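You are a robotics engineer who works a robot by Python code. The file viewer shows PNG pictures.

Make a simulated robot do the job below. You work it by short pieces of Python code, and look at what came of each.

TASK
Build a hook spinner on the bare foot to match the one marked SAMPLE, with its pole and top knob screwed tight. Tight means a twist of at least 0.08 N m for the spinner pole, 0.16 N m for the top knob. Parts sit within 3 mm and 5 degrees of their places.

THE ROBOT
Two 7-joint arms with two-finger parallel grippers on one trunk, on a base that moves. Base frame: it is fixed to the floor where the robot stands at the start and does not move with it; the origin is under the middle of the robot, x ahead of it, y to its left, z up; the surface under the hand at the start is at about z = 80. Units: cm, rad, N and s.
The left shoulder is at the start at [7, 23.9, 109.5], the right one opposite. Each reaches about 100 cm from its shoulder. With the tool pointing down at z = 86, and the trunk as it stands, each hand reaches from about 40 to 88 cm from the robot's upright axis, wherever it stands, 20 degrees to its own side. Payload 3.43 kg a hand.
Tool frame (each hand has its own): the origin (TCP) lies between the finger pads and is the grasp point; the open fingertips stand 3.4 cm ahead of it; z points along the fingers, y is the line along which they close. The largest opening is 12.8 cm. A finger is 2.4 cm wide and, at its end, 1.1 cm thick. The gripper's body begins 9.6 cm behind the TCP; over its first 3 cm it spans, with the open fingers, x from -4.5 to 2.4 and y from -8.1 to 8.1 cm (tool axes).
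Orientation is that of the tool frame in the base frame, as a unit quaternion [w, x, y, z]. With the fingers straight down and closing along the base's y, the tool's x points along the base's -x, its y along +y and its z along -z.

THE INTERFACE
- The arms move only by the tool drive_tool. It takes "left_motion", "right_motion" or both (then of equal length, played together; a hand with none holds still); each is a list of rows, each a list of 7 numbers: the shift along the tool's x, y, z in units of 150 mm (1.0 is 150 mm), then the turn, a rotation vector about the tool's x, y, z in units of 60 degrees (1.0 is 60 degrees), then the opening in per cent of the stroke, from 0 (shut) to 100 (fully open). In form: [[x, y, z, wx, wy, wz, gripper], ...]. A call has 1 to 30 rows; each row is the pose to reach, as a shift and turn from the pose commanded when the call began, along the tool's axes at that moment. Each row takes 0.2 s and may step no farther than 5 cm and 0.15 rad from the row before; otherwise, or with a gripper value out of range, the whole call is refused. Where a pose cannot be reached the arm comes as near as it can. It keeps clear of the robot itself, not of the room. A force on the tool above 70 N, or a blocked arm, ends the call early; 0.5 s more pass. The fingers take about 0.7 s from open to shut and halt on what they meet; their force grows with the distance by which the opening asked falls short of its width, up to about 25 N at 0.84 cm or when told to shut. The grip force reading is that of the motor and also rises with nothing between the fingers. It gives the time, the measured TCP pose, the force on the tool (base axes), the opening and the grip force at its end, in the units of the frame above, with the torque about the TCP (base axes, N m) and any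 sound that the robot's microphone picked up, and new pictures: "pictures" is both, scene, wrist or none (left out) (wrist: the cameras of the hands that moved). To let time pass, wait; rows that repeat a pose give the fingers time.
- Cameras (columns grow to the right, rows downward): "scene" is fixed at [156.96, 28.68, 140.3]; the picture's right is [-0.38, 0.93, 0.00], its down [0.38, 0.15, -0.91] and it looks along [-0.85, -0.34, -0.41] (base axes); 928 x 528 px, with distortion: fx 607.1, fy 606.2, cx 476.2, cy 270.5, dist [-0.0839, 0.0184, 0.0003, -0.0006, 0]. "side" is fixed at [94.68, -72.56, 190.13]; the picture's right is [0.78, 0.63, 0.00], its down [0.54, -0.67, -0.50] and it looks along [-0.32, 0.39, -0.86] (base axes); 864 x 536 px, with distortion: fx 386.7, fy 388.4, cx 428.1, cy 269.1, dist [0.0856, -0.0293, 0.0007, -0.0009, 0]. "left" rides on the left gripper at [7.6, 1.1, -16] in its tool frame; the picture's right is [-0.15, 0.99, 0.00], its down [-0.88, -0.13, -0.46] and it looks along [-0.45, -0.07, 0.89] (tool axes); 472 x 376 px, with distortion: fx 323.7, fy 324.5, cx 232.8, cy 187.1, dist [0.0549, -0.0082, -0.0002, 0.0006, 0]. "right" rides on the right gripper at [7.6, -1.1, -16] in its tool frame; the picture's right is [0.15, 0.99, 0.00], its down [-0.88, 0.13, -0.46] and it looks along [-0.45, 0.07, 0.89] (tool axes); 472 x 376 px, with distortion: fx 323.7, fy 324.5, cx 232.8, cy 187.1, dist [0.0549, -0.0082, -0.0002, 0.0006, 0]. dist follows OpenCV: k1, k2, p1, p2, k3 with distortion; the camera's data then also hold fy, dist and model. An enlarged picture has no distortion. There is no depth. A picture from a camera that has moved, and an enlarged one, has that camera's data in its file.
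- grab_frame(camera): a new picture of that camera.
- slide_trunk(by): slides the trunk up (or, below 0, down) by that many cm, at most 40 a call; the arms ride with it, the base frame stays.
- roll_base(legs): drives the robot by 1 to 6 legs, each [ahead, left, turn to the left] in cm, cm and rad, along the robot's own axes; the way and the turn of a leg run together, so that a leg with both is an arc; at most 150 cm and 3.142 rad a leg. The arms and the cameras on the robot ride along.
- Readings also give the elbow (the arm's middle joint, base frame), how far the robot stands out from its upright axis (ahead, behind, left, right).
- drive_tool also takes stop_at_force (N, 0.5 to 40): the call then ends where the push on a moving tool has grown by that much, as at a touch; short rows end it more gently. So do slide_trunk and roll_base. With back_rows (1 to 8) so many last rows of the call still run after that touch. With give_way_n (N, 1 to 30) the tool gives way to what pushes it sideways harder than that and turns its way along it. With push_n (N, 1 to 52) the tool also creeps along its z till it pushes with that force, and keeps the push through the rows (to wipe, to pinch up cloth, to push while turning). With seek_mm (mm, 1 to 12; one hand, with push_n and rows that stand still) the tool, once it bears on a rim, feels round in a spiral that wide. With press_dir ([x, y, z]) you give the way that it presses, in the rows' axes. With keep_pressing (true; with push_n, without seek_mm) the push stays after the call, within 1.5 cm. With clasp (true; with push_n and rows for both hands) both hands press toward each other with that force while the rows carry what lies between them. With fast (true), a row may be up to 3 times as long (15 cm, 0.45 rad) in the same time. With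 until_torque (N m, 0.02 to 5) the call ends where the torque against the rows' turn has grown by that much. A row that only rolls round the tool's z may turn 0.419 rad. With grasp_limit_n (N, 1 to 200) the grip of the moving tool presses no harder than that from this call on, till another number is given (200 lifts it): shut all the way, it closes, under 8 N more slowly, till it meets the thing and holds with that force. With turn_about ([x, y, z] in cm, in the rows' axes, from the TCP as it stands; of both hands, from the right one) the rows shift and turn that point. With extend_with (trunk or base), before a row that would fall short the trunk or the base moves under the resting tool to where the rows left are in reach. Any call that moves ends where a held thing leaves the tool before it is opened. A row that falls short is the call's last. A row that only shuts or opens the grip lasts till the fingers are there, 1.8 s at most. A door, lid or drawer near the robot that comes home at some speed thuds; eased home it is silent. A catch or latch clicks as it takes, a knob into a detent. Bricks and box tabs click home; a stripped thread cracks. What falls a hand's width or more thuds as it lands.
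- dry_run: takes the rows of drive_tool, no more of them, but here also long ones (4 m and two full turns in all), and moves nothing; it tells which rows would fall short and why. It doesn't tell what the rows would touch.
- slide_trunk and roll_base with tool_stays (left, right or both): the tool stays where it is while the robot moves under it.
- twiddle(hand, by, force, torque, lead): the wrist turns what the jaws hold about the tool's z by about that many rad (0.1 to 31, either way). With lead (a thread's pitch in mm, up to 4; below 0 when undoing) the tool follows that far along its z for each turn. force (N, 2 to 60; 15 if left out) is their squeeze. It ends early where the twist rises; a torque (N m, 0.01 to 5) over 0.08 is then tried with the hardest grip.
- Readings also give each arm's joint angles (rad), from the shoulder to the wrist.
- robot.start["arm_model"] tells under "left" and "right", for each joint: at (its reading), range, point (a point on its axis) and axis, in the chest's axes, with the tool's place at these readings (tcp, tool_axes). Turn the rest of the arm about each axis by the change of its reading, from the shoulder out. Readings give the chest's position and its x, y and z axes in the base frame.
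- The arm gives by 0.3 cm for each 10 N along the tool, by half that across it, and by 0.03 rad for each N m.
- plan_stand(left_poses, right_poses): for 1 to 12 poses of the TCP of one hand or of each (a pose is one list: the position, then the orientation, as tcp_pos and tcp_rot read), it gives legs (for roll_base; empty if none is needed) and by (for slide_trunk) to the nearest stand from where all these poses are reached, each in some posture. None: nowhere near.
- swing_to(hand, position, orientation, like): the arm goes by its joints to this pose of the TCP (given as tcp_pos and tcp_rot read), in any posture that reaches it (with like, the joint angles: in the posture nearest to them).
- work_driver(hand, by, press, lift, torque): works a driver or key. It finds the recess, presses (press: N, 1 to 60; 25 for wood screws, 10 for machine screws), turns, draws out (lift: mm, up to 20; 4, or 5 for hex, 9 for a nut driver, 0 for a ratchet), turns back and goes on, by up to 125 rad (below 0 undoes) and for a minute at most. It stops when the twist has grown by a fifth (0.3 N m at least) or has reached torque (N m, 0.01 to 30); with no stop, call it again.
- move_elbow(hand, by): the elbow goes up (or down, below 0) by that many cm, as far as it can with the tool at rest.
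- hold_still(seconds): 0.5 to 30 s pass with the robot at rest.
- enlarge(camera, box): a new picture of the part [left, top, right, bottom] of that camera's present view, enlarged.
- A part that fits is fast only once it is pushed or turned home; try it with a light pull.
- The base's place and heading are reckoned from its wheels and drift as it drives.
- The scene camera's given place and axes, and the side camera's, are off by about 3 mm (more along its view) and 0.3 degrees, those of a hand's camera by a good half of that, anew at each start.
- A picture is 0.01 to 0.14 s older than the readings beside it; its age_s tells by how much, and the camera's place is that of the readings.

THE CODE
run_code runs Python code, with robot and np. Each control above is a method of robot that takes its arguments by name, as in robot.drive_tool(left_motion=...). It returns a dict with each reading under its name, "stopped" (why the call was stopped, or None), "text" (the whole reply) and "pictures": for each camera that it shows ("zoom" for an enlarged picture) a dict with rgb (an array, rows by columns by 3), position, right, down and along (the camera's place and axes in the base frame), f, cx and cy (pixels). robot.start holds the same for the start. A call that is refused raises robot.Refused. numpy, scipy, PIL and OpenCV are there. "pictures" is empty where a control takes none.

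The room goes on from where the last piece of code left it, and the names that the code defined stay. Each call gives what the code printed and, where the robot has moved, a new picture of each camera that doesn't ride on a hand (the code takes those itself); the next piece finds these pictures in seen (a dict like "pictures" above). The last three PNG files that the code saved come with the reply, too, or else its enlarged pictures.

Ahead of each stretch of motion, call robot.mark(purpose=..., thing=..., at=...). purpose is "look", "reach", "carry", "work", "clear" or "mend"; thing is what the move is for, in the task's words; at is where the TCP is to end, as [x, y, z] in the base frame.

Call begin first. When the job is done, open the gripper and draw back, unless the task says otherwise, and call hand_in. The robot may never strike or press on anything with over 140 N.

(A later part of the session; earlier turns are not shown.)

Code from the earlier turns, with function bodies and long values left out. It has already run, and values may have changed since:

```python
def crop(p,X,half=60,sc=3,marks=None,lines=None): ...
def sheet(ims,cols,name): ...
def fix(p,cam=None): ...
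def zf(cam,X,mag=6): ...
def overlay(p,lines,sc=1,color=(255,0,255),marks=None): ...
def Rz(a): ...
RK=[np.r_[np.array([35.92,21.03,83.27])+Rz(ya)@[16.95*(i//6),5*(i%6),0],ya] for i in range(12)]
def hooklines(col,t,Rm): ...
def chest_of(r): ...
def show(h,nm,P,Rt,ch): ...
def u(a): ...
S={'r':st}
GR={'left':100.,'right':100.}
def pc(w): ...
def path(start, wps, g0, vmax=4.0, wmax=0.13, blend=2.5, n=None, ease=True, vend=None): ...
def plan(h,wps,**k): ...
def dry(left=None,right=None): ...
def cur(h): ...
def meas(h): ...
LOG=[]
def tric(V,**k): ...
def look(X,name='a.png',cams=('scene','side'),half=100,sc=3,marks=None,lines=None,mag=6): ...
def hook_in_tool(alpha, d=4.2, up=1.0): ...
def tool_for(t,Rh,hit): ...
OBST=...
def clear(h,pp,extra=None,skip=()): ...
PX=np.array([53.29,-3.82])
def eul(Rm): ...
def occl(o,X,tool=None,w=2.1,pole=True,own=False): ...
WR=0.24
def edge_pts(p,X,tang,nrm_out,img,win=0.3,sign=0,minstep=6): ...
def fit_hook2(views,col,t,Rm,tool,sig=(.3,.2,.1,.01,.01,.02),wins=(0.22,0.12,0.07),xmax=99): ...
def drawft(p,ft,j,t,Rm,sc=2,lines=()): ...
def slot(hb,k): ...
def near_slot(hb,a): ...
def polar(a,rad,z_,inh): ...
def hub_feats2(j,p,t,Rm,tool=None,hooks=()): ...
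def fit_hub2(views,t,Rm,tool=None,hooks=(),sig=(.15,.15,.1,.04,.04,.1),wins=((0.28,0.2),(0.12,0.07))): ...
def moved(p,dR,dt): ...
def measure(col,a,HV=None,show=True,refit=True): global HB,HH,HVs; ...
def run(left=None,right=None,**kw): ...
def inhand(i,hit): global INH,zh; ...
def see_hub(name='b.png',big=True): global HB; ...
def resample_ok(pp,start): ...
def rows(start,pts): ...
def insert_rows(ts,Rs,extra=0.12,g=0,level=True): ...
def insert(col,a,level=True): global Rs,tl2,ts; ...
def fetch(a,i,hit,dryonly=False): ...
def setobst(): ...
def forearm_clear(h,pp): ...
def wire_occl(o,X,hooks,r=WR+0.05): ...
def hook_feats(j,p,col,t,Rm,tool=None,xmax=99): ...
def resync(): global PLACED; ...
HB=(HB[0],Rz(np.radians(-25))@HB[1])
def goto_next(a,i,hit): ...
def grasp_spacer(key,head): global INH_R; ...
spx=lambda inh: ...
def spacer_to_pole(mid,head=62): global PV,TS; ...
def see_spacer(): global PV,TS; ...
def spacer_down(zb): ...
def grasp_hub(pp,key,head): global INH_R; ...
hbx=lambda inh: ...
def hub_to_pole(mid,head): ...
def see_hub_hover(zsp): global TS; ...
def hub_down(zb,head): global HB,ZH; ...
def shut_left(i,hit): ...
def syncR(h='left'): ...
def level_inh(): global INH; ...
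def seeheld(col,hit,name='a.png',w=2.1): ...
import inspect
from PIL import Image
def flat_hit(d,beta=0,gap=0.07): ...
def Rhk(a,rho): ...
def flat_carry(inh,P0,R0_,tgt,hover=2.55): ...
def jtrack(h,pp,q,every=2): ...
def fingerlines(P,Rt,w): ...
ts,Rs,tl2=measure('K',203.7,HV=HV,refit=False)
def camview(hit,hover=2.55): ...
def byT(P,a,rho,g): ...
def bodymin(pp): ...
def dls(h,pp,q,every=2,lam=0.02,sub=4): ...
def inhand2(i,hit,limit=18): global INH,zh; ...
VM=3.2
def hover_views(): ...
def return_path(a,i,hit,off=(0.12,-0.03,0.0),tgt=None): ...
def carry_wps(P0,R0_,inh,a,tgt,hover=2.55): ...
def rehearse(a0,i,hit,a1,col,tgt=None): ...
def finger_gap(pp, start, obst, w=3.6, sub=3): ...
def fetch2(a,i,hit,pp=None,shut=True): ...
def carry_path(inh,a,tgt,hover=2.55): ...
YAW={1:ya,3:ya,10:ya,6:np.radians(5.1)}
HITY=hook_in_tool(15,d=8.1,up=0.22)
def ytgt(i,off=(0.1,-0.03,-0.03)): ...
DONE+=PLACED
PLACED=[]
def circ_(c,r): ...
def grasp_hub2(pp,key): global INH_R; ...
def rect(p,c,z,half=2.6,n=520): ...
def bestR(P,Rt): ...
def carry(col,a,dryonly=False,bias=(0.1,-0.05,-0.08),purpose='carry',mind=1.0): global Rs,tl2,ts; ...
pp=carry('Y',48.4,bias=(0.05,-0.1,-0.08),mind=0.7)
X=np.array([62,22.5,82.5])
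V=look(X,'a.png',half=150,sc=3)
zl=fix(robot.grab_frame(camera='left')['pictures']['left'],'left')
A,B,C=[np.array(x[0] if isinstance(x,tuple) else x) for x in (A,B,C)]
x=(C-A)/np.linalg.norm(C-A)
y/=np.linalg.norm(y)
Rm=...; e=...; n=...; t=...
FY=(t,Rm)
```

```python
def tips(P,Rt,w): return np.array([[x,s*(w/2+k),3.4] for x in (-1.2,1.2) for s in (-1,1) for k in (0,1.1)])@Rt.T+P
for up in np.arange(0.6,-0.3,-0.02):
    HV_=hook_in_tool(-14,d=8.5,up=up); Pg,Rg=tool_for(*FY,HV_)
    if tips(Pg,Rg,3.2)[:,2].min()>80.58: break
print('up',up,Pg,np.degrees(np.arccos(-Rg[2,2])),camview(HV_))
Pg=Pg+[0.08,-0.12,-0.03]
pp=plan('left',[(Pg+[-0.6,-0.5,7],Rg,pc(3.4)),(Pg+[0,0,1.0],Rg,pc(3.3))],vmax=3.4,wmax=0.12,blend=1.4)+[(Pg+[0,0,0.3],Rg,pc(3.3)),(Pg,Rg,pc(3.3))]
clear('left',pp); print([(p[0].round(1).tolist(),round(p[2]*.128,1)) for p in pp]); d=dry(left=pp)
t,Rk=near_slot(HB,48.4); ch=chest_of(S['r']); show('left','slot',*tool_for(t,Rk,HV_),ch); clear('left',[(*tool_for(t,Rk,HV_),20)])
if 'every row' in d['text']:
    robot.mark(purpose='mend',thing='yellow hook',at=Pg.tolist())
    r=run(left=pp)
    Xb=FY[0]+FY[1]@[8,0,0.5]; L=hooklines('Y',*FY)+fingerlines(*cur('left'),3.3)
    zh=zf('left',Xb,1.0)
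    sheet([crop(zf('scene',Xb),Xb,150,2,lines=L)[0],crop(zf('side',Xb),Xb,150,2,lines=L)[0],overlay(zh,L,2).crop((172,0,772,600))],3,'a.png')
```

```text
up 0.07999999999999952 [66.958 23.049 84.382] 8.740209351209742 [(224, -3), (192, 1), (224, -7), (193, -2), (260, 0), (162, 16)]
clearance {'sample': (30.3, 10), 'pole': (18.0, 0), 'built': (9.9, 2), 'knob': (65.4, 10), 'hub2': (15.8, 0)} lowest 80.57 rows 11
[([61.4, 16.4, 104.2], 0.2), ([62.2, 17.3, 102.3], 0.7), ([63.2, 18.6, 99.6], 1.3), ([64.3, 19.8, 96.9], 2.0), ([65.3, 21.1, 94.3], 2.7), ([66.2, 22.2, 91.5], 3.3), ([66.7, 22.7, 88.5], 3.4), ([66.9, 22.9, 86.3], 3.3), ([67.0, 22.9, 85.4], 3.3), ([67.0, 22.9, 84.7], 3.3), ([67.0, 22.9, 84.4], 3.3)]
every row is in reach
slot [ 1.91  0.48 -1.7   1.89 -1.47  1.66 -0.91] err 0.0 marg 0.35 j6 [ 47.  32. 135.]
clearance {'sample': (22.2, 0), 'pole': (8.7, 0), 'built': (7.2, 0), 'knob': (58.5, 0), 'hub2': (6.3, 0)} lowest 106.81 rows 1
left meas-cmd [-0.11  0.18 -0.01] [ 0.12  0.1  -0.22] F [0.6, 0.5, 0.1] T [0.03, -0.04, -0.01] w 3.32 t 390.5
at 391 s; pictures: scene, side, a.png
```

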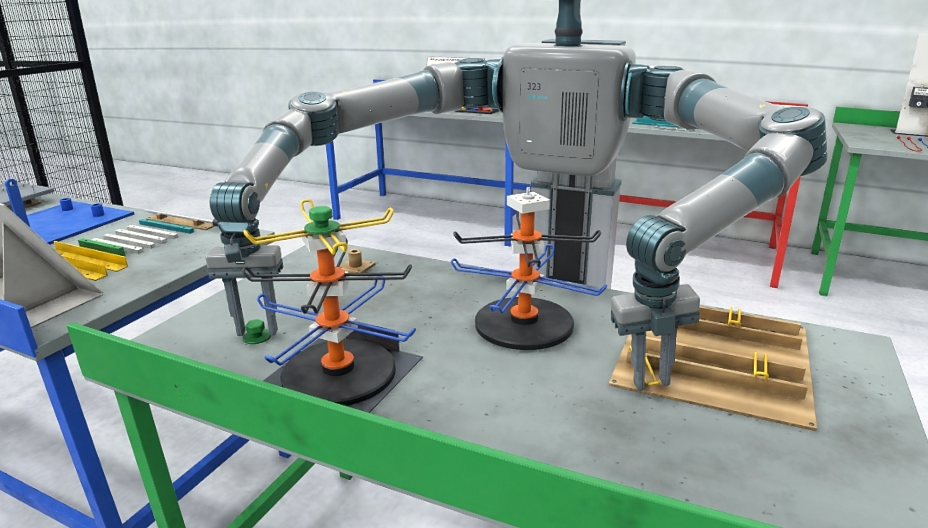

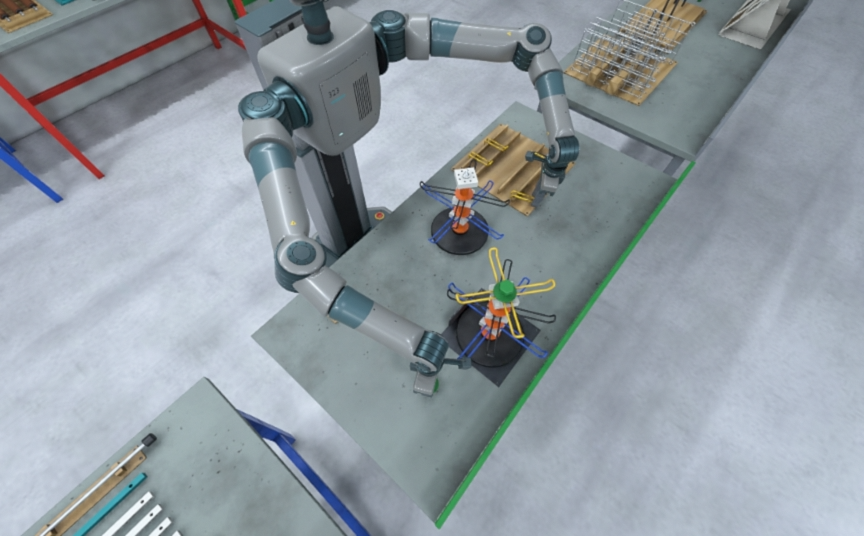

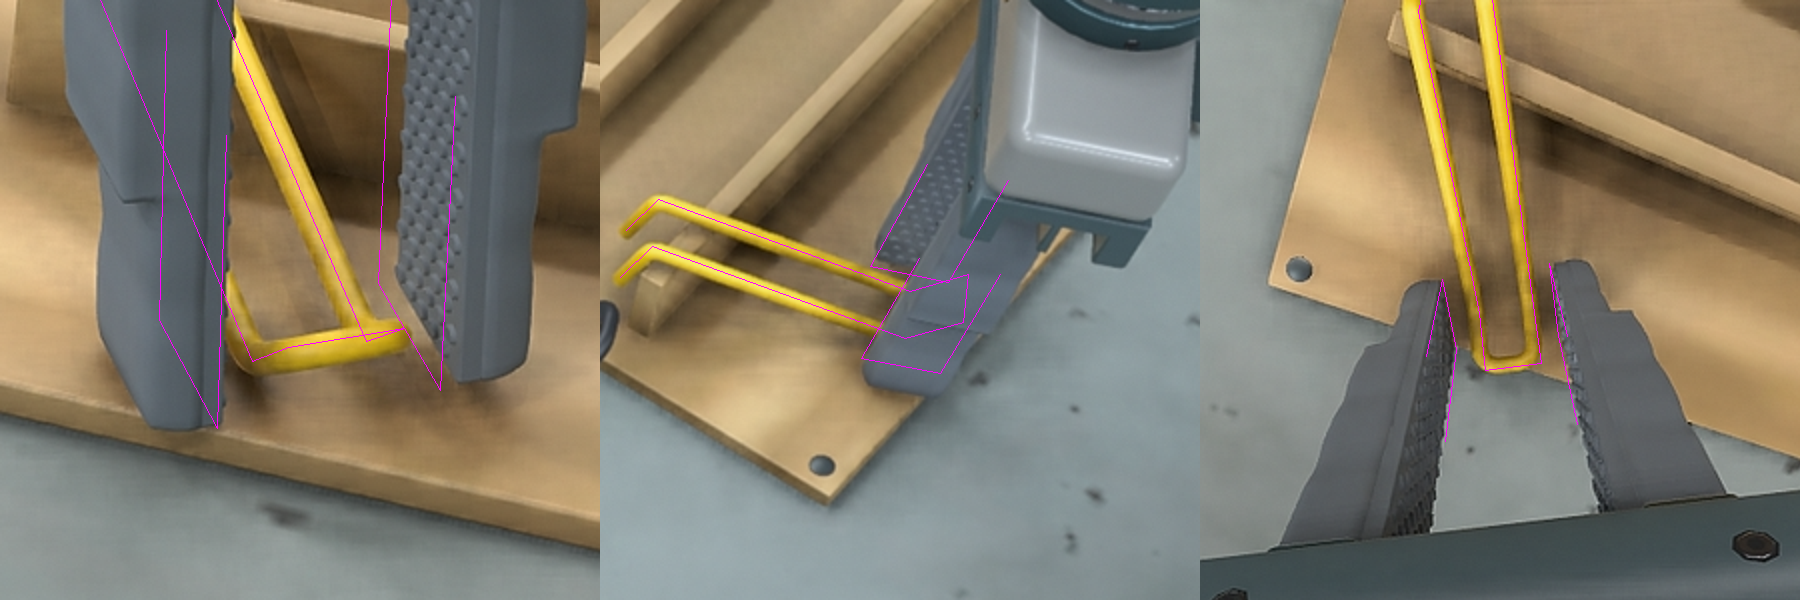

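```python
P0,R0_=cur('left')
robot.mark(purpose='mend',thing='yellow hook',at=(P0+[0,0,1.1]).tolist())
r=run(left=[(P0+[0,0,-0.08],R0_,0)],grasp_limit_n=200)
def hookfit(t,Rm,col='Y',name=None):
    X=t+Rm@[4,0,0]; V=[zf('scene',X),zf('side',X)]
    t,Rm,n,e,ft=fit_hook2(V,col,t,Rm,meas('left'),sig=(.25,.25,.25,.05,.05,.05),wins=(0.3,0.15,0.07))
    if name: sheet([crop(p,X,150,2,lines=hooklines(col,t,Rm))[0] for p in V],2,name)
    return t,Rm,n,e
h0=hookfit(*FY); print('shut',h0[0],eul(h0[1]),h0[2:]); z0=zf('left',Xb,1.0); Pm0=meas('left')
r=run(left=[(P0+[0,0,h],R0_,0) for h in (0.05,0.25,0.5,0.75,0.95,1.1,1.2)])
z1=zf('left',Xb,1.0); h1=hookfit(h0[0]+meas('left')[0]-Pm0[0],h0[1],name='a.png'); print('lifted',h1[0],eul(h1[1]),h1[2:],'hand moved',meas('left')[0]-Pm0[0])
sheet([Image.fromarray(z['rgb']).resize((708,564)) for z in (z0,z1)],2,'b.png')
```

```text
left meas-cmd [ 0.05 -0.04  0.19] [ 0.12  0.1  -0.22] F [1.0, 0.0, 0.4] T [0.02, 0.01, -0.03] w 2.12 t 391.1
shut [59.594 19.156 83.897] [30.62 19.93  5.28] ([39, 220], 0.027)
left meas-cmd [0.01 0.08 0.01] [ 0.12  0.1  -0.22] F [-0.4, 0.3, -0.1] T [0.02, -0.02, -0.03] w 2.12 t 393.0
lifted [59.497 19.15  85.058] [30.38 19.36  6.7 ] ([58, 223], 0.032) hand moved [-0.04  0.12  1.1 ]
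at 393 s; pictures: scene, side, a.png, b.png
```

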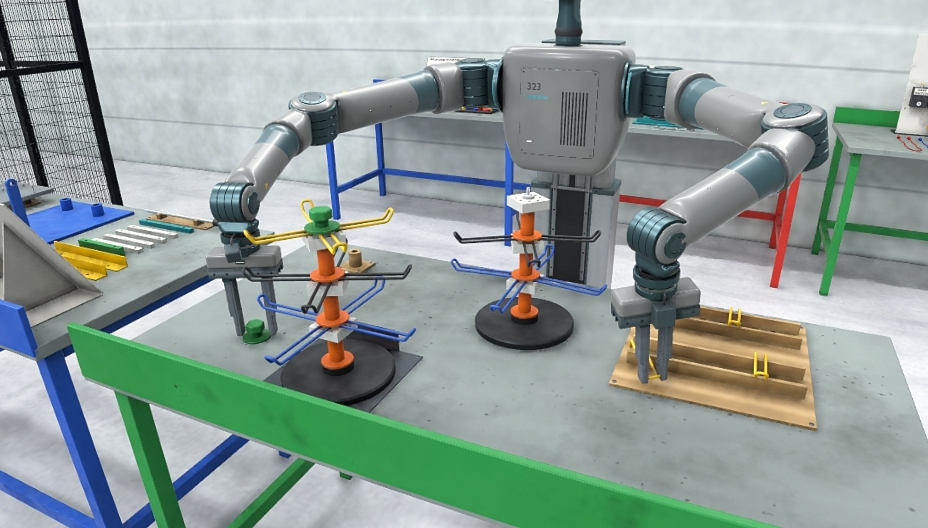

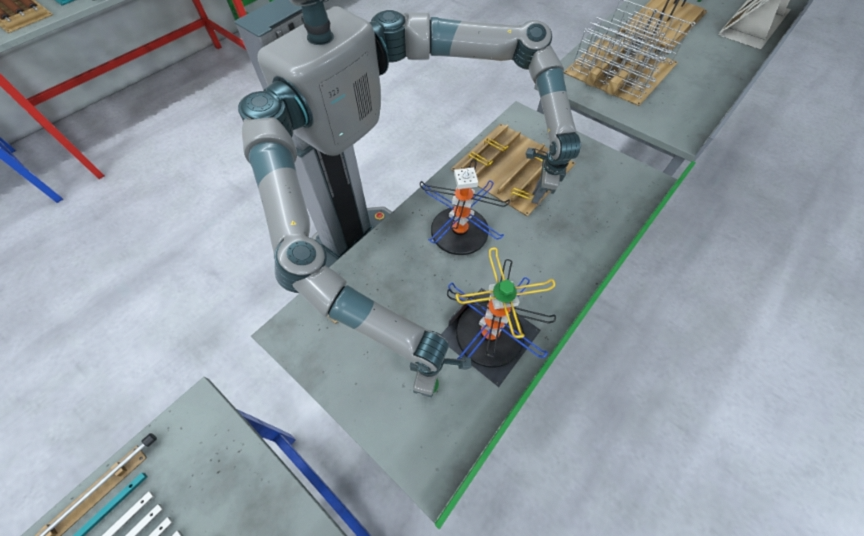

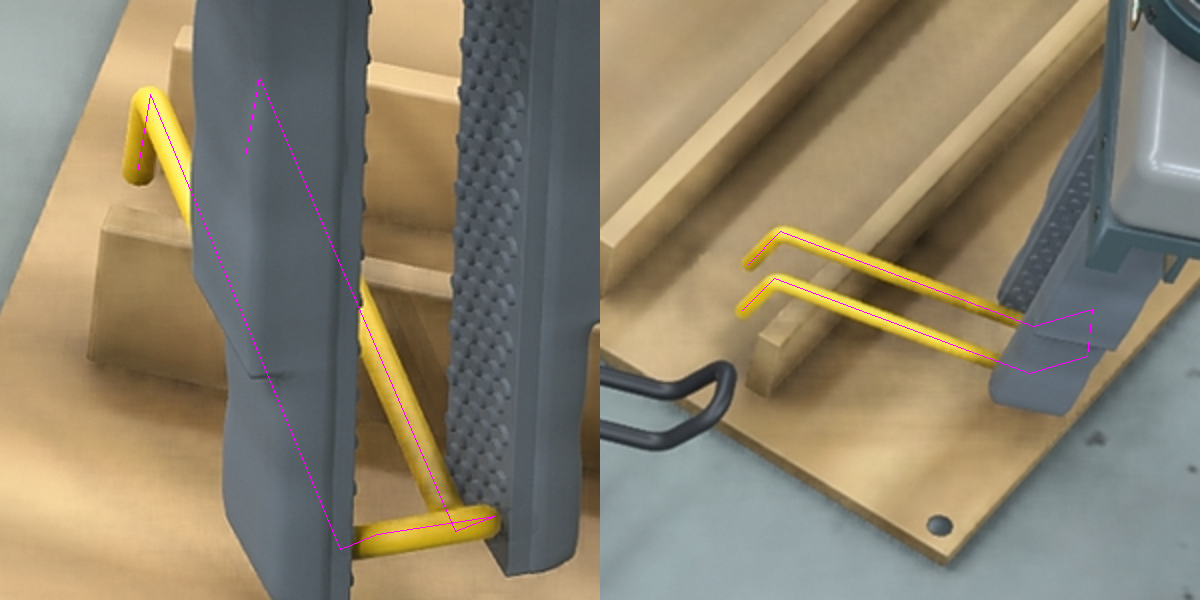

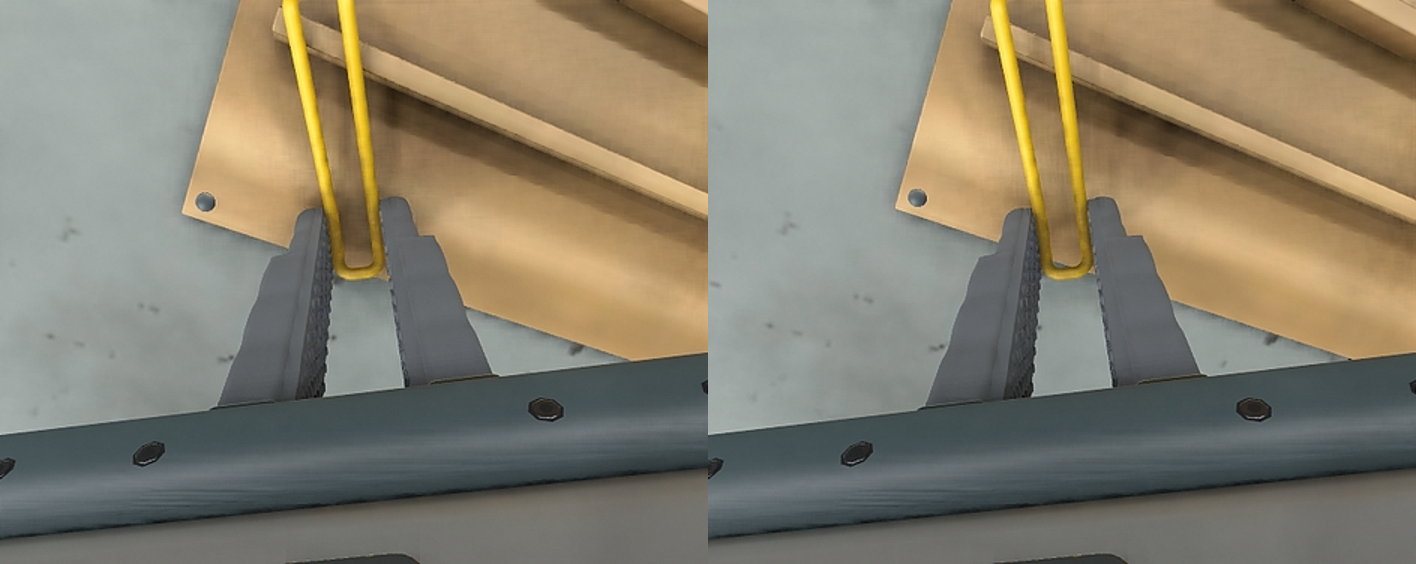

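```python
Pm,Rm_=meas('left'); INH=(Rm_.T@(h1[0]-Pm)*[1,0,1],HV_[1]); print(INH[0],HV_[0],eul(HV_[1].T@Rm_.T@h1[1]))
def carry_path(inh,a,tgt,hover=2.55):
    P0,R0_=cur('left'); W=carry_wps(P0,R0_,inh,a,tgt,hover)
    return plan('left',W,vmax=VM,wmax=0.146,blend=1.8)
VM=2.8
pp=carry('Y',48.4,bias=(0.05,-0.1,0.0),mind=0.7,purpose='mend')
```

```text
[8.397 0.    1.3  ] [8.248 0.    1.264] [-0.12  0.17 -0.81]
clearance {'sample': (23.4, 17), 'pole': (2.2, 17), 'built': (5.8, 5), 'knob': (57.0, 17), 'hub2': (0.9, 17)} lowest 82.58 rows 18
(np.float64(2.7045194858428236), 0.06003145041910778)
[10.1, 9.2, 8.3, 7.2, 6.2, 5.8, 6.4, 7.7, 7.7, 7.2, 7.4, 7.5, 6.4, 5.2, 3.9, 2.6, 1.6, 0.9]
every row is in reach
left meas-cmd [-0.25  0.08  0.01] [-0.11 -0.08 -0.25] F [0.1, 0.6, -0.8] T [0.02, -0.01, 0.01] w 2.12 t 397.1
[2.04, 0.469, -1.794, 1.883, -1.379, 1.587, -0.949]
hub [ 53.303  -3.785 105.124] [48.41 -0.08  0.02]  handcam (11, 0.001) true-cmd [-0.19  0.04 -0.03]
tip in slot frame: hand only [-0.061  0.076  0.839] all [-0.062  0.115  0.915] rot [-0.36  0.35  0.93] [118, 191, 143] 0.017 inh [8.297 0.001 1.272]
at 397 s; pictures: scene, side, a.png
```

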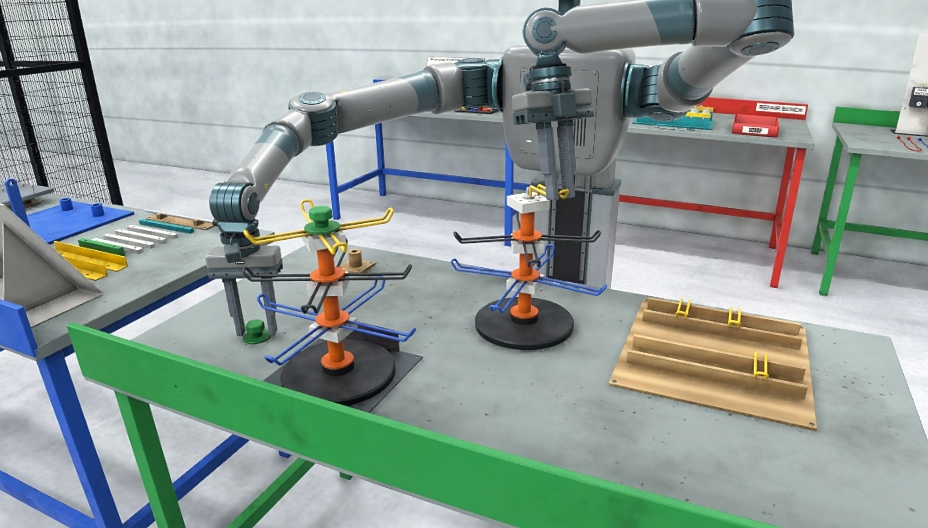

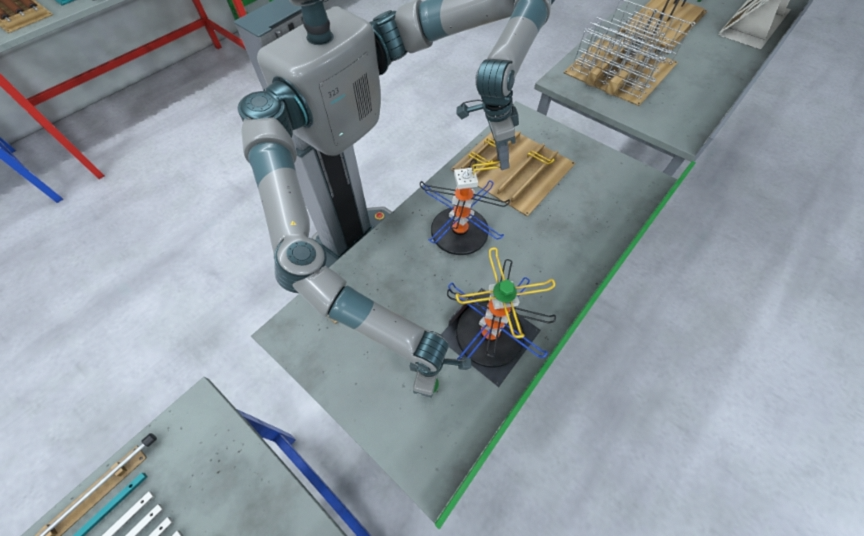

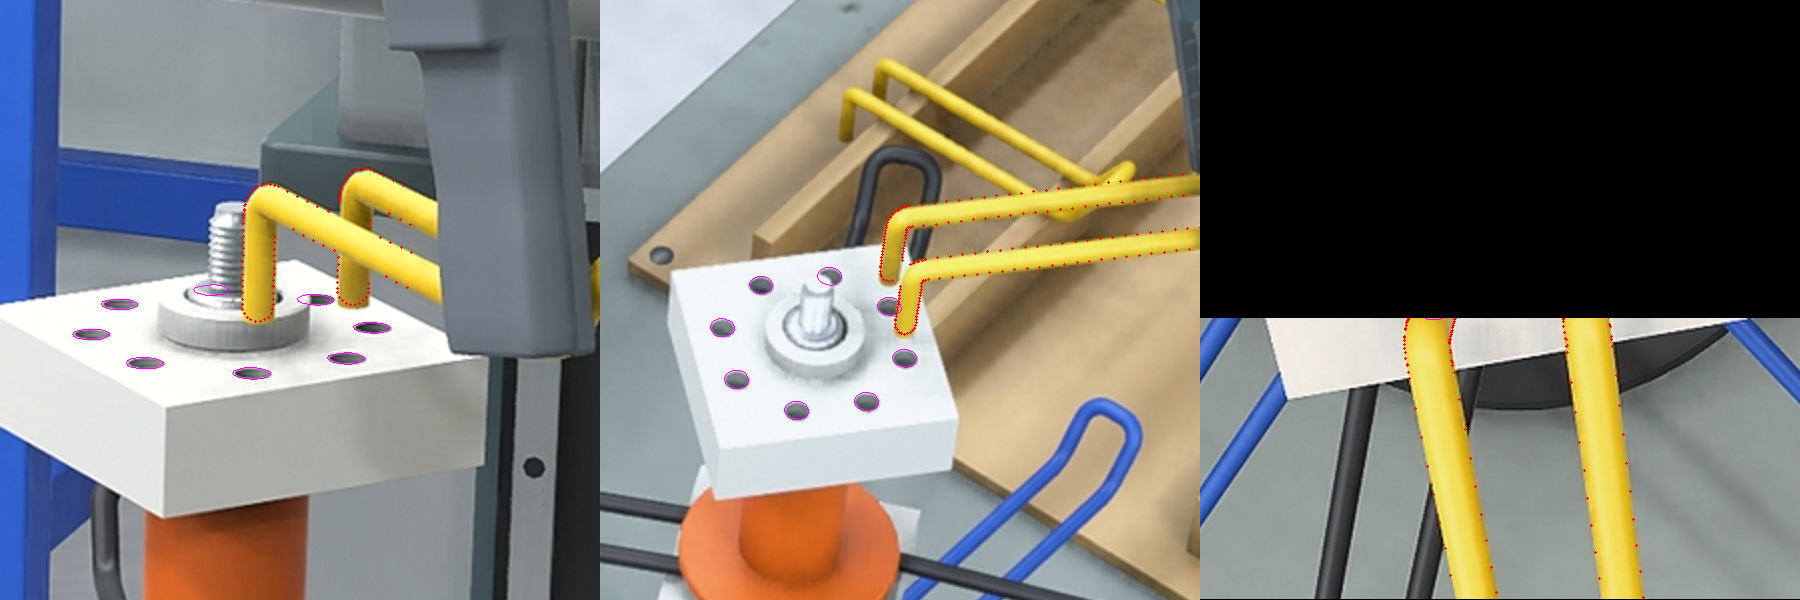

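```python
t,Rm,n,e,ft=fit_hook2(HVs[:2],'Y',*HH,tl2,sig=(.15,.15,.15,.01,.01,.01),wins=(0.2,0.1,0.06))
off=Rs.T@(t+Rm@[0,0,-1.9]-ts)+[0,0,WR]; off0=Rs.T@(HH[0]+HH[1]@[0,0,-1.9]-ts)+[0,0,WR]
print('fixed only',off,eul(Rs.T@Rm),n,e)
d=dry(left=insert_rows(ts,Rs))
if np.linalg.norm((off-off0)[:2])<0.08 and 'every row' in d['text']: insert('Y',48.4)
```

```text
fixed only [-0.064  0.122  0.913] [-0.85  0.16  0.34] [118, 190] 0.026
every row is in reach
left meas-cmd [-0.22 -0.02  0.14] [ 0.04 -0.11 -0.05] F [0.3, 0.8, 2.4] T [-0.09, 0.1, 0.03] w 2.12 t 399.3
hub [ 53.253  -3.874 105.187] [48.17  2.55 -0.56] (319, 0.007) handcam (14, 0.003) true-cmd [ 0.18 -0.33  0.08]
tip in slot frame: hand only [-0.109 -0.551 -1.707] all [-0.074 -0.547 -1.903] rot [ 0.41 -3.4   0.02] [19, 63, 90] 0.01 inh [ 8.533 -0.025  1.482]
at 399 s; pictures: scene, side, a.png
```

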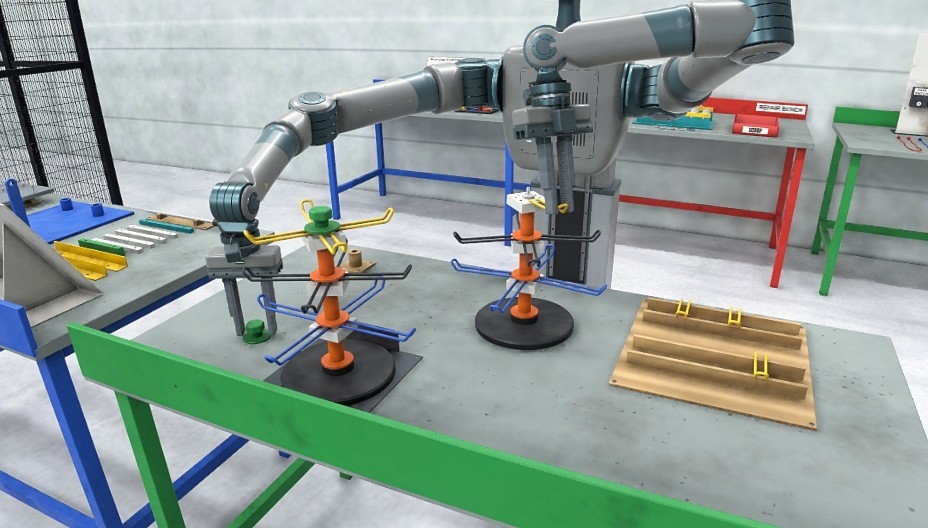

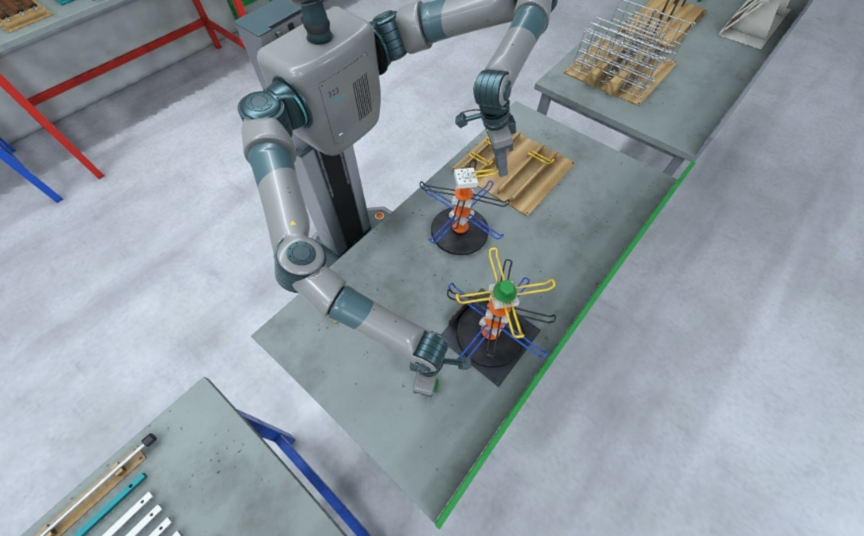

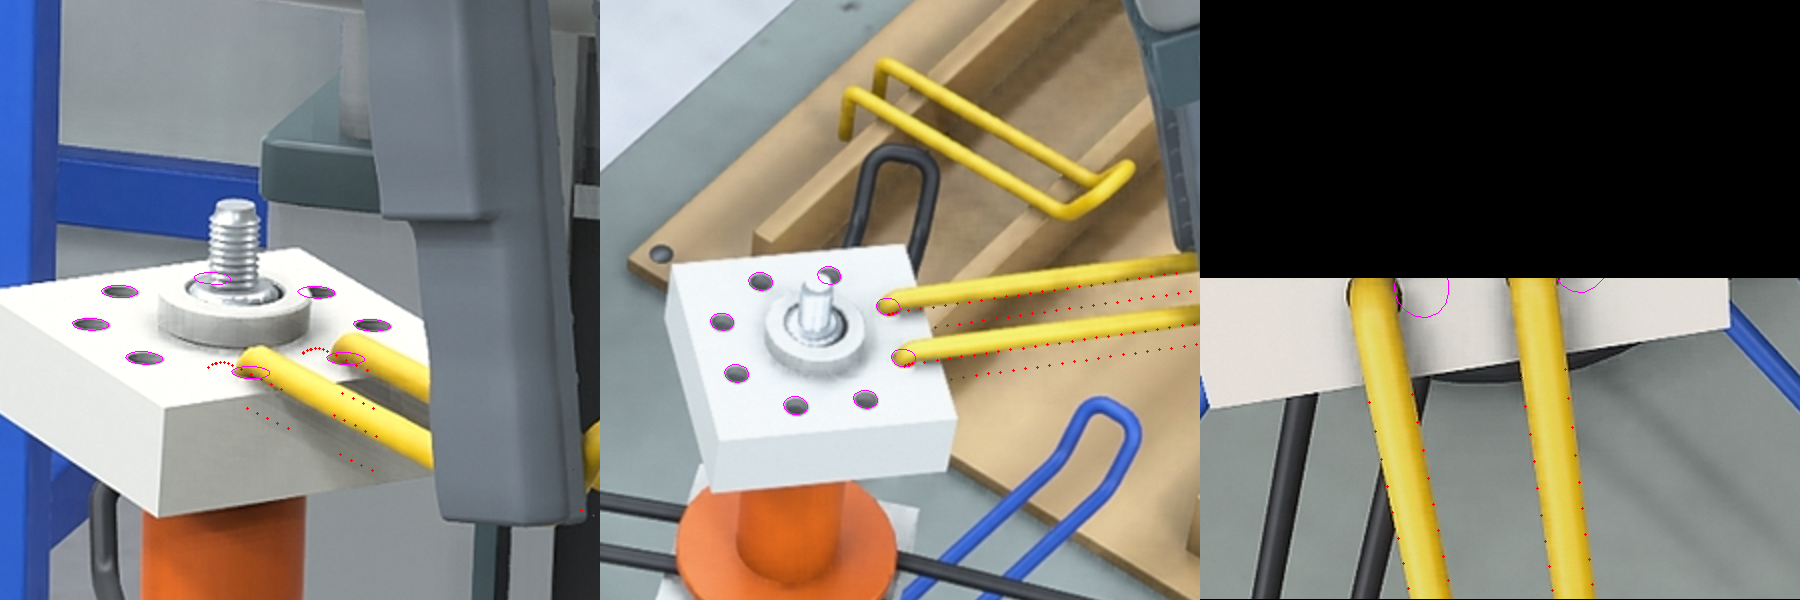

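```python
PLACED.append(('Y',*near_slot(HB,48.2))); setobst(); LAST='Y'
def carry_wps(P0,R0_,inh,a,tgt,hover=2.55):
    t,Rk=tgt; zc=t[2]+5.8; W=[(P0+[0,0,7.5],R0_,0)]
    def at(pos_a,rad,head,z_): return (*tool_for(np.r_[PX+rad*u(pos_a),z_],Rz(np.radians(head)),inh),0)
    if a<0: W+=[at(95,14,a*0.15,zc),at(10,4.0,a*0.7,zc+0.3)]
    elif a<70: W+=[at(a+40,10,a*0.8,zc-0.3)]
    elif a<160: W+=[at(112,13,a*0.72,zc-0.3)]
    else: W+=[at(108,19,a*0.36,zc-4),at(125,8.0,a*0.66,zc+0.3),at(a-40,4.0,a*0.90,zc)]
    W.append((*tool_for(t+Rk@[0.6,0,0]+[0,0,4.4],Rk,inh),0))
    W.append((*tool_for(t+Rk@[0,0,hover],Rk,inh),0))
    return W
VM=3.2
pp,pc_=rehearse(48.2,1,HITY,228.2,'Y',tgt=ytgt(1)); print(finger_gap(pp,cur('left'),OBST['built']),[p[0].round(0).tolist() for p in pp[::2]])
ch=chest_of(S['r']); o=dls('left',pp+pc_,np.array(S['r']['left_joint angles']),4)
```

```text
clearance {'sample': (27.1, 0), 'pole': (10.1, 0), 'built': (3.2, 0), 'knob': (62.2, 0), 'hub2': (7.9, 1)} lowest 82.72 rows 14
clearance {'sample': (26.0, 32), 'pole': (2.2, 32), 'built': (4.1, 32), 'knob': (53.6, 32), 'hub2': (1.0, 32)} lowest 83.66 rows 33
24 [(229, 24), (203, 29), (230, 28), (205, 32), (259, 34), (179, 47)]
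every row is in reach
[0.6, 1.0, 2.3, 2.7, 3.5, 5.9, 8.6, 8.2, 6.9, 7.0, 8.4, 9.0, 9.0, 9.0, 9.0, 9.0] [[60.0, 4.0, 112.0], [58.0, 6.0, 115.0], [55.0, 10.0, 115.0], [51.0, 15.0, 114.0], [49.0, 18.0, 108.0], [47.0, 22.0, 101.0], [45.0, 25.0, 94.0], [45.0, 26.0, 87.0]]
[[  2.01   0.47  -1.81   1.88  -1.42   1.57  -0.93   0.   137.91  60.     3.64 111.52]
 [  2.     0.72  -1.7    1.92  -1.16   1.62  -1.35   0.   135.61  54.54  10.44 114.53]
 [  1.85   0.95  -1.69   2.03  -1.13   1.65  -1.79   0.   128.99  48.81  18.45 107.62]
 [  1.64   1.1   -1.81   2.12  -1.41   1.55  -2.15   0.   122.59  45.33  25.26  94.04]
 [  1.53   1.09  -1.87   2.08  -1.53   1.44  -2.19   0.   119.88  45.06  25.79  87.25]
 [  1.69   1.13  -1.78   2.11  -1.34   1.56  -1.98   0.   123.53  45.63  25.36  96.75]
 [  1.81   1.17  -1.73   2.09  -1.2    1.55  -1.45   0.   125.97  47.04  24.3  103.97]
 [  1.96   1.19  -1.69   2.09  -1.13   1.54  -0.87   0.   128.54  48.38  23.16 111.13]
 [  2.08   1.12  -1.69   2.3   -1.17   1.42  -0.03   0.   131.91  45.45  16.5  113.96]
 [  2.23   0.89  -1.7    2.46  -1.22   1.34   0.92   0.   139.46  41.77   8.84 116.02]
 [  2.33   0.51  -1.76   2.41  -1.23   1.28   1.75   0.   148.15  41.09   0.   116.35]
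 [  2.38   0.18  -1.83   2.18  -1.11   1.27   2.31   0.   152.18  42.04  -8.76 116.02]
 [  2.33   0.08  -1.93   2.    -1.07   1.25   2.51   0.   150.46  46.12 -11.74 113.33]]
at 399 s; pictures: scene, side
```

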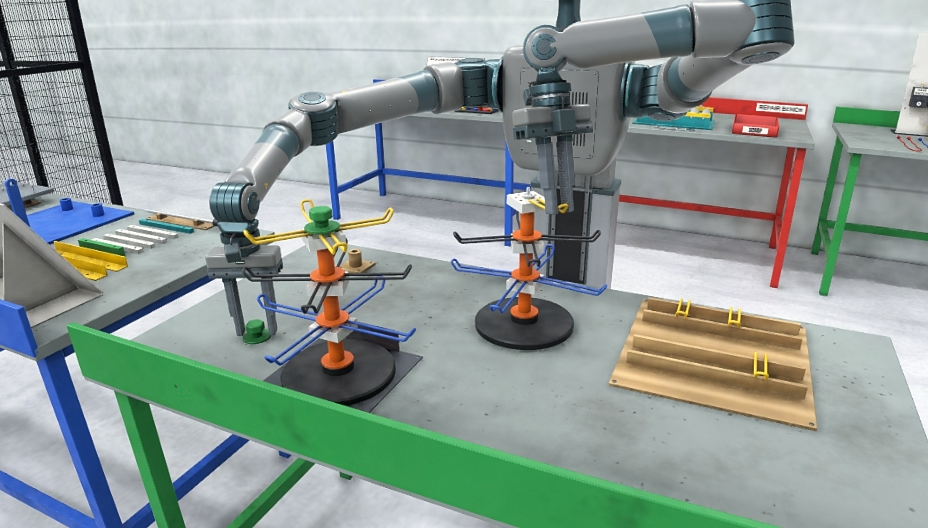

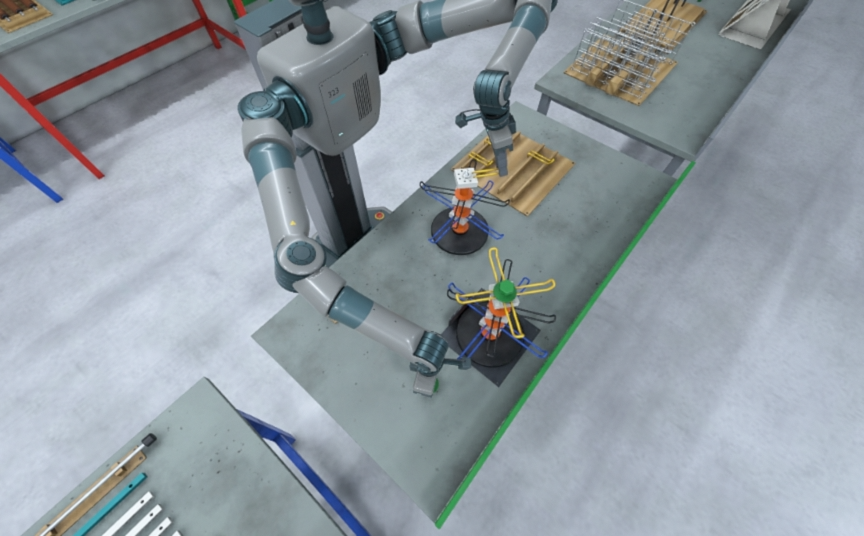

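```python
def hity(al): 
    a=np.radians(al); d=8.2-al*0.007; return hook_in_tool(al,d=d,up=np.cos(a)*(0.21+(d-8.0)*np.tan(a)))
def fetchY(a,i,off=(0.1,-0.08,-0.04)):
    global INH
    Pg,Rg=tool_for(RK[i][:3]+off,Rz(YAW[i]),HITY)
    pp=return_path(a,i,HITY,tgt=(Pg+[0,0,0.35],Rg))+[(Pg,Rg,pc(3.5)),(Pg,Rg,0)]
    fg=finger_gap(pp,cur('left'),OBST['built']); clear('left',pp[2:]); print(fg,resample_ok(pp,cur('left')),len(pp))
    if min(fg)<0.5 or len(pp)>30: return pp
    d=dry(left=pp)
    if 'every row' not in d['text']: return pp
    P0,R0_=cur('left')
    robot.mark(purpose='clear',thing='yellow hook',at=P0.tolist())
    r=run(left=[(P0,R0_,pc(3.6))])
    robot.mark(purpose='reach',thing='yellow hook',at=Pg.tolist())
    r=run(left=pp,grasp_limit_n=200); print(r['left_joint angles'],r['left_grip_force'])
    if r['stopped']: return pp
    testlift(i); see_hub()
def testlift(i):
    global INH
    inhand2(i,HITY); a0=INH[0].copy(); P0,R0_=cur('left')
    robot.mark(purpose='carry',thing='yellow hook',at=(P0+[0,0,1.3]).tolist())
    r=run(left=[(P0+[0,0,h],R0_,0) for h in (0.15,0.35,0.6,0.85,1.05,1.2,1.3)])
    inhand2(i,HITY); print('moved in the hand by',(INH[0]-a0).round(2))
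HITY=hity(8); print(HITY[0],camview(HITY))
pp=fetchY(48.2,1)
```

```text
[8.065 0.    4.305] [(228, 16), (200, 21), (228, 18), (202, 23), (259, 25), (176, 38)]
clearance {'sample': (27.6, 0), 'pole': (10.1, 0), 'built': (3.2, 0), 'knob': (62.6, 0), 'hub2': (8.0, 1)} lowest 82.84 rows 15
[0.6, 1.0, 2.3, 2.7, 4.2, 7.0, 9.0, 7.1, 6.9, 7.9, 9.0, 9.0, 9.0, 9.0, 9.0, 9.0, 9.0] (np.float64(4.083271051102948), 0.1419422793737965) 17
every row is in reach
left meas-cmd [-0.03 -0.14 -0.06] [ 0.1   0.06 -0.18] F [0.2, 0.3, 0.4] T [0.04, -0.02, 0.0] w 3.65 t 399.8
left meas-cmd [-0.06  0.09 -0.02] [ 0.01  0.03 -0.13] F [-0.3, 0.9, 0.7] T [0.01, -0.04, 0.02] w 2.12 t 403.9
[1.545, 1.143, -1.902, 2.189, -1.672, 1.36, -2.119] 25.2
in hand [ 8.055 -0.019  4.057] nominal [8.065 0.    4.305] [-0.02  0.02  0.1 ] [176] 0.023
left meas-cmd [-0.26  0.02 -0.07] [ 0.01 -0.09 -0.13] F [0.4, 0.0, -0.1] T [-0.02, 0.0, 0.01] w 2.12 t 405.7
in hand [ 8.049 -0.008  4.083] nominal [8.065 0.    4.305] [-0.15 -0.05 -0.12] [178] 0.019
moved in the hand by [-0.01  0.01  0.03]
hub [ 53.286  -3.781 105.125] [51.92 -0.11  0.  ] tilt 0.11 (333, 0.007)
at 406 s; pictures: scene, side, c.png, b.png
```

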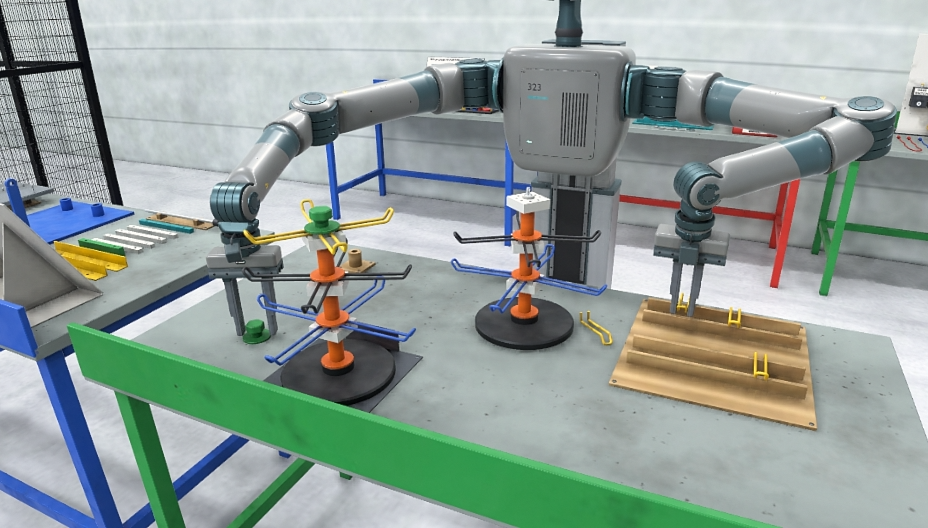

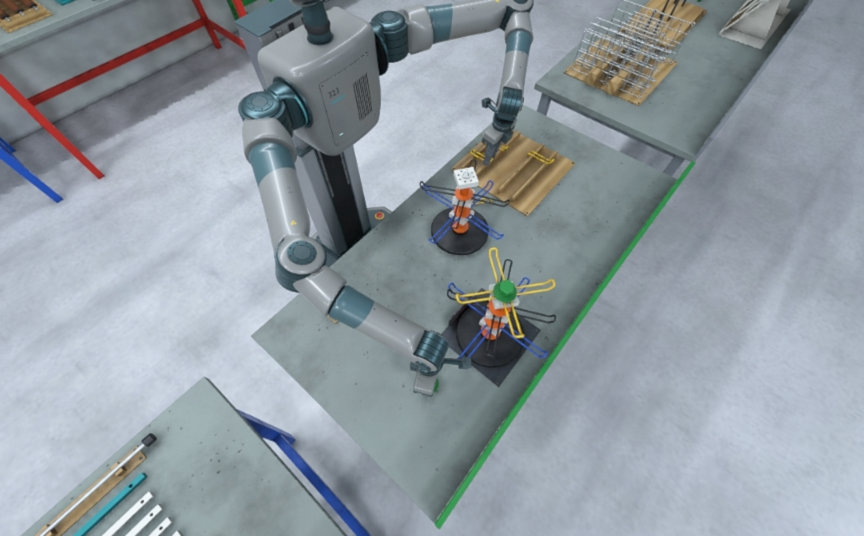

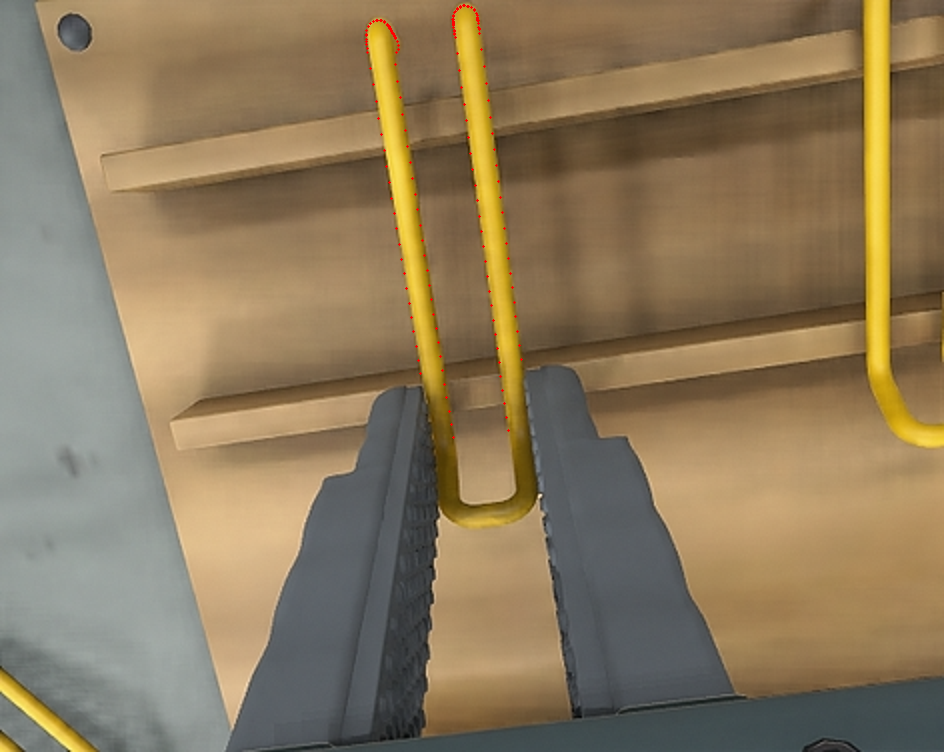

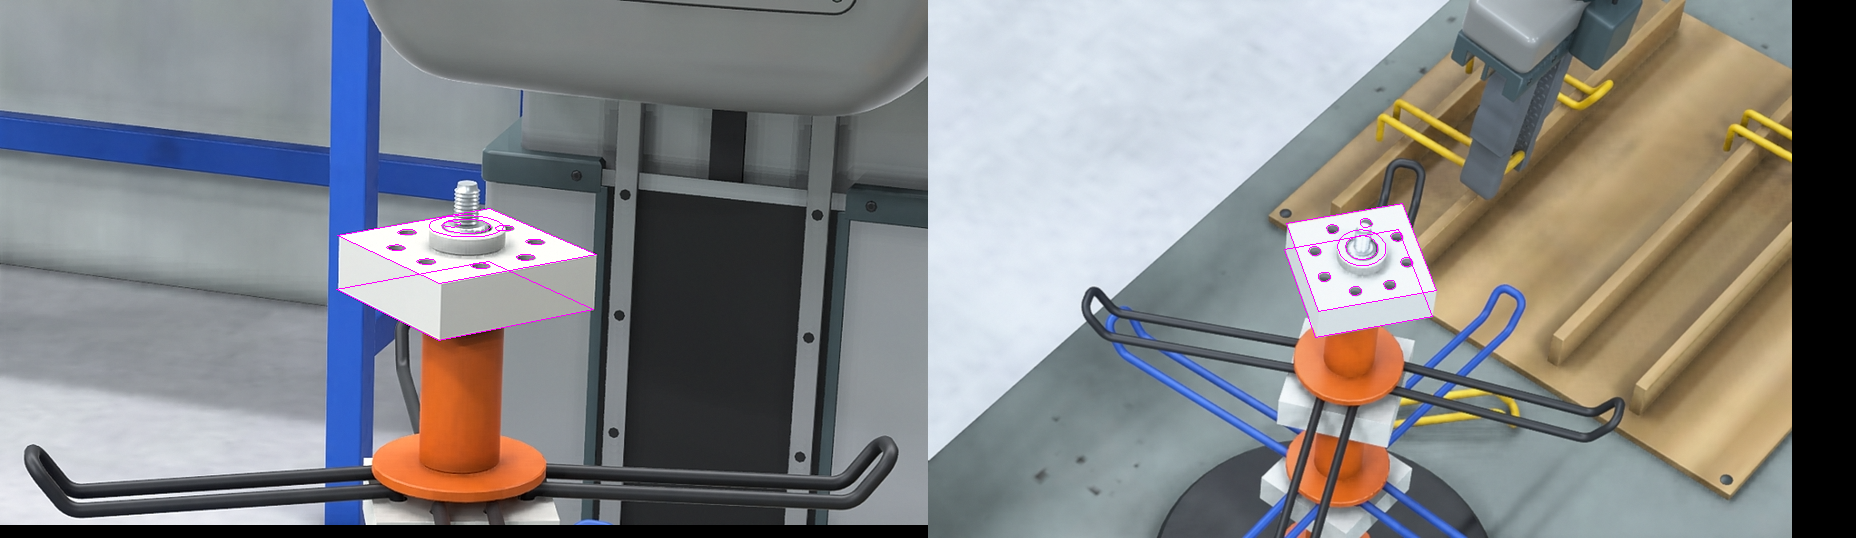

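```python
g_=GR['left']; print([round(p[2]*0.128,2) for p in (pp or [])][:5] if pp else None)
# same rows as sent when drawing back (planned while the fingers were still shut)
Pk,Rk_=LOG[-4][1]; g=pc(3.6)
demo=path((Pk,Rk_),[(Pk+[0,0,4.4],Rk_,g),(Pk+[-8,10,4],Rk_,g)],0,vmax=4.2,wmax=0.146,blend=1.7); print([(round(p[0][2]-Pk[2],2),round(p[2]*.128,2)) for p in demo[:4]])
print(S['r']['text'][-200:])
X=np.array([51,10,81.]); V=look(X,'a.png',half=150,sc=3)
W_=look(np.r_[PX,95],'b.png',half=230,sc=2,lines=sum([hooklines(*h) for h in DONE],[]),mag=4)
```

```text
None
[(np.float64(1.02), 0.84), (np.float64(3.18), 2.85), (np.float64(4.28), 3.6), (np.float64(4.22), 3.6)]
bot x, y, heading: [2.37, -9.38, -0.002]
stands out: [84.6, 29.9, 69.6, 54.4]
chest position: [2.64, -9.23, 121.48]
chest axes: [[1.0, 0.0005, -0.0041], [-0.0005, 1.0, -0.0003], [0.0041, 0.0003, 1.0]]
at 406 s; pictures: a.png, b.png
```

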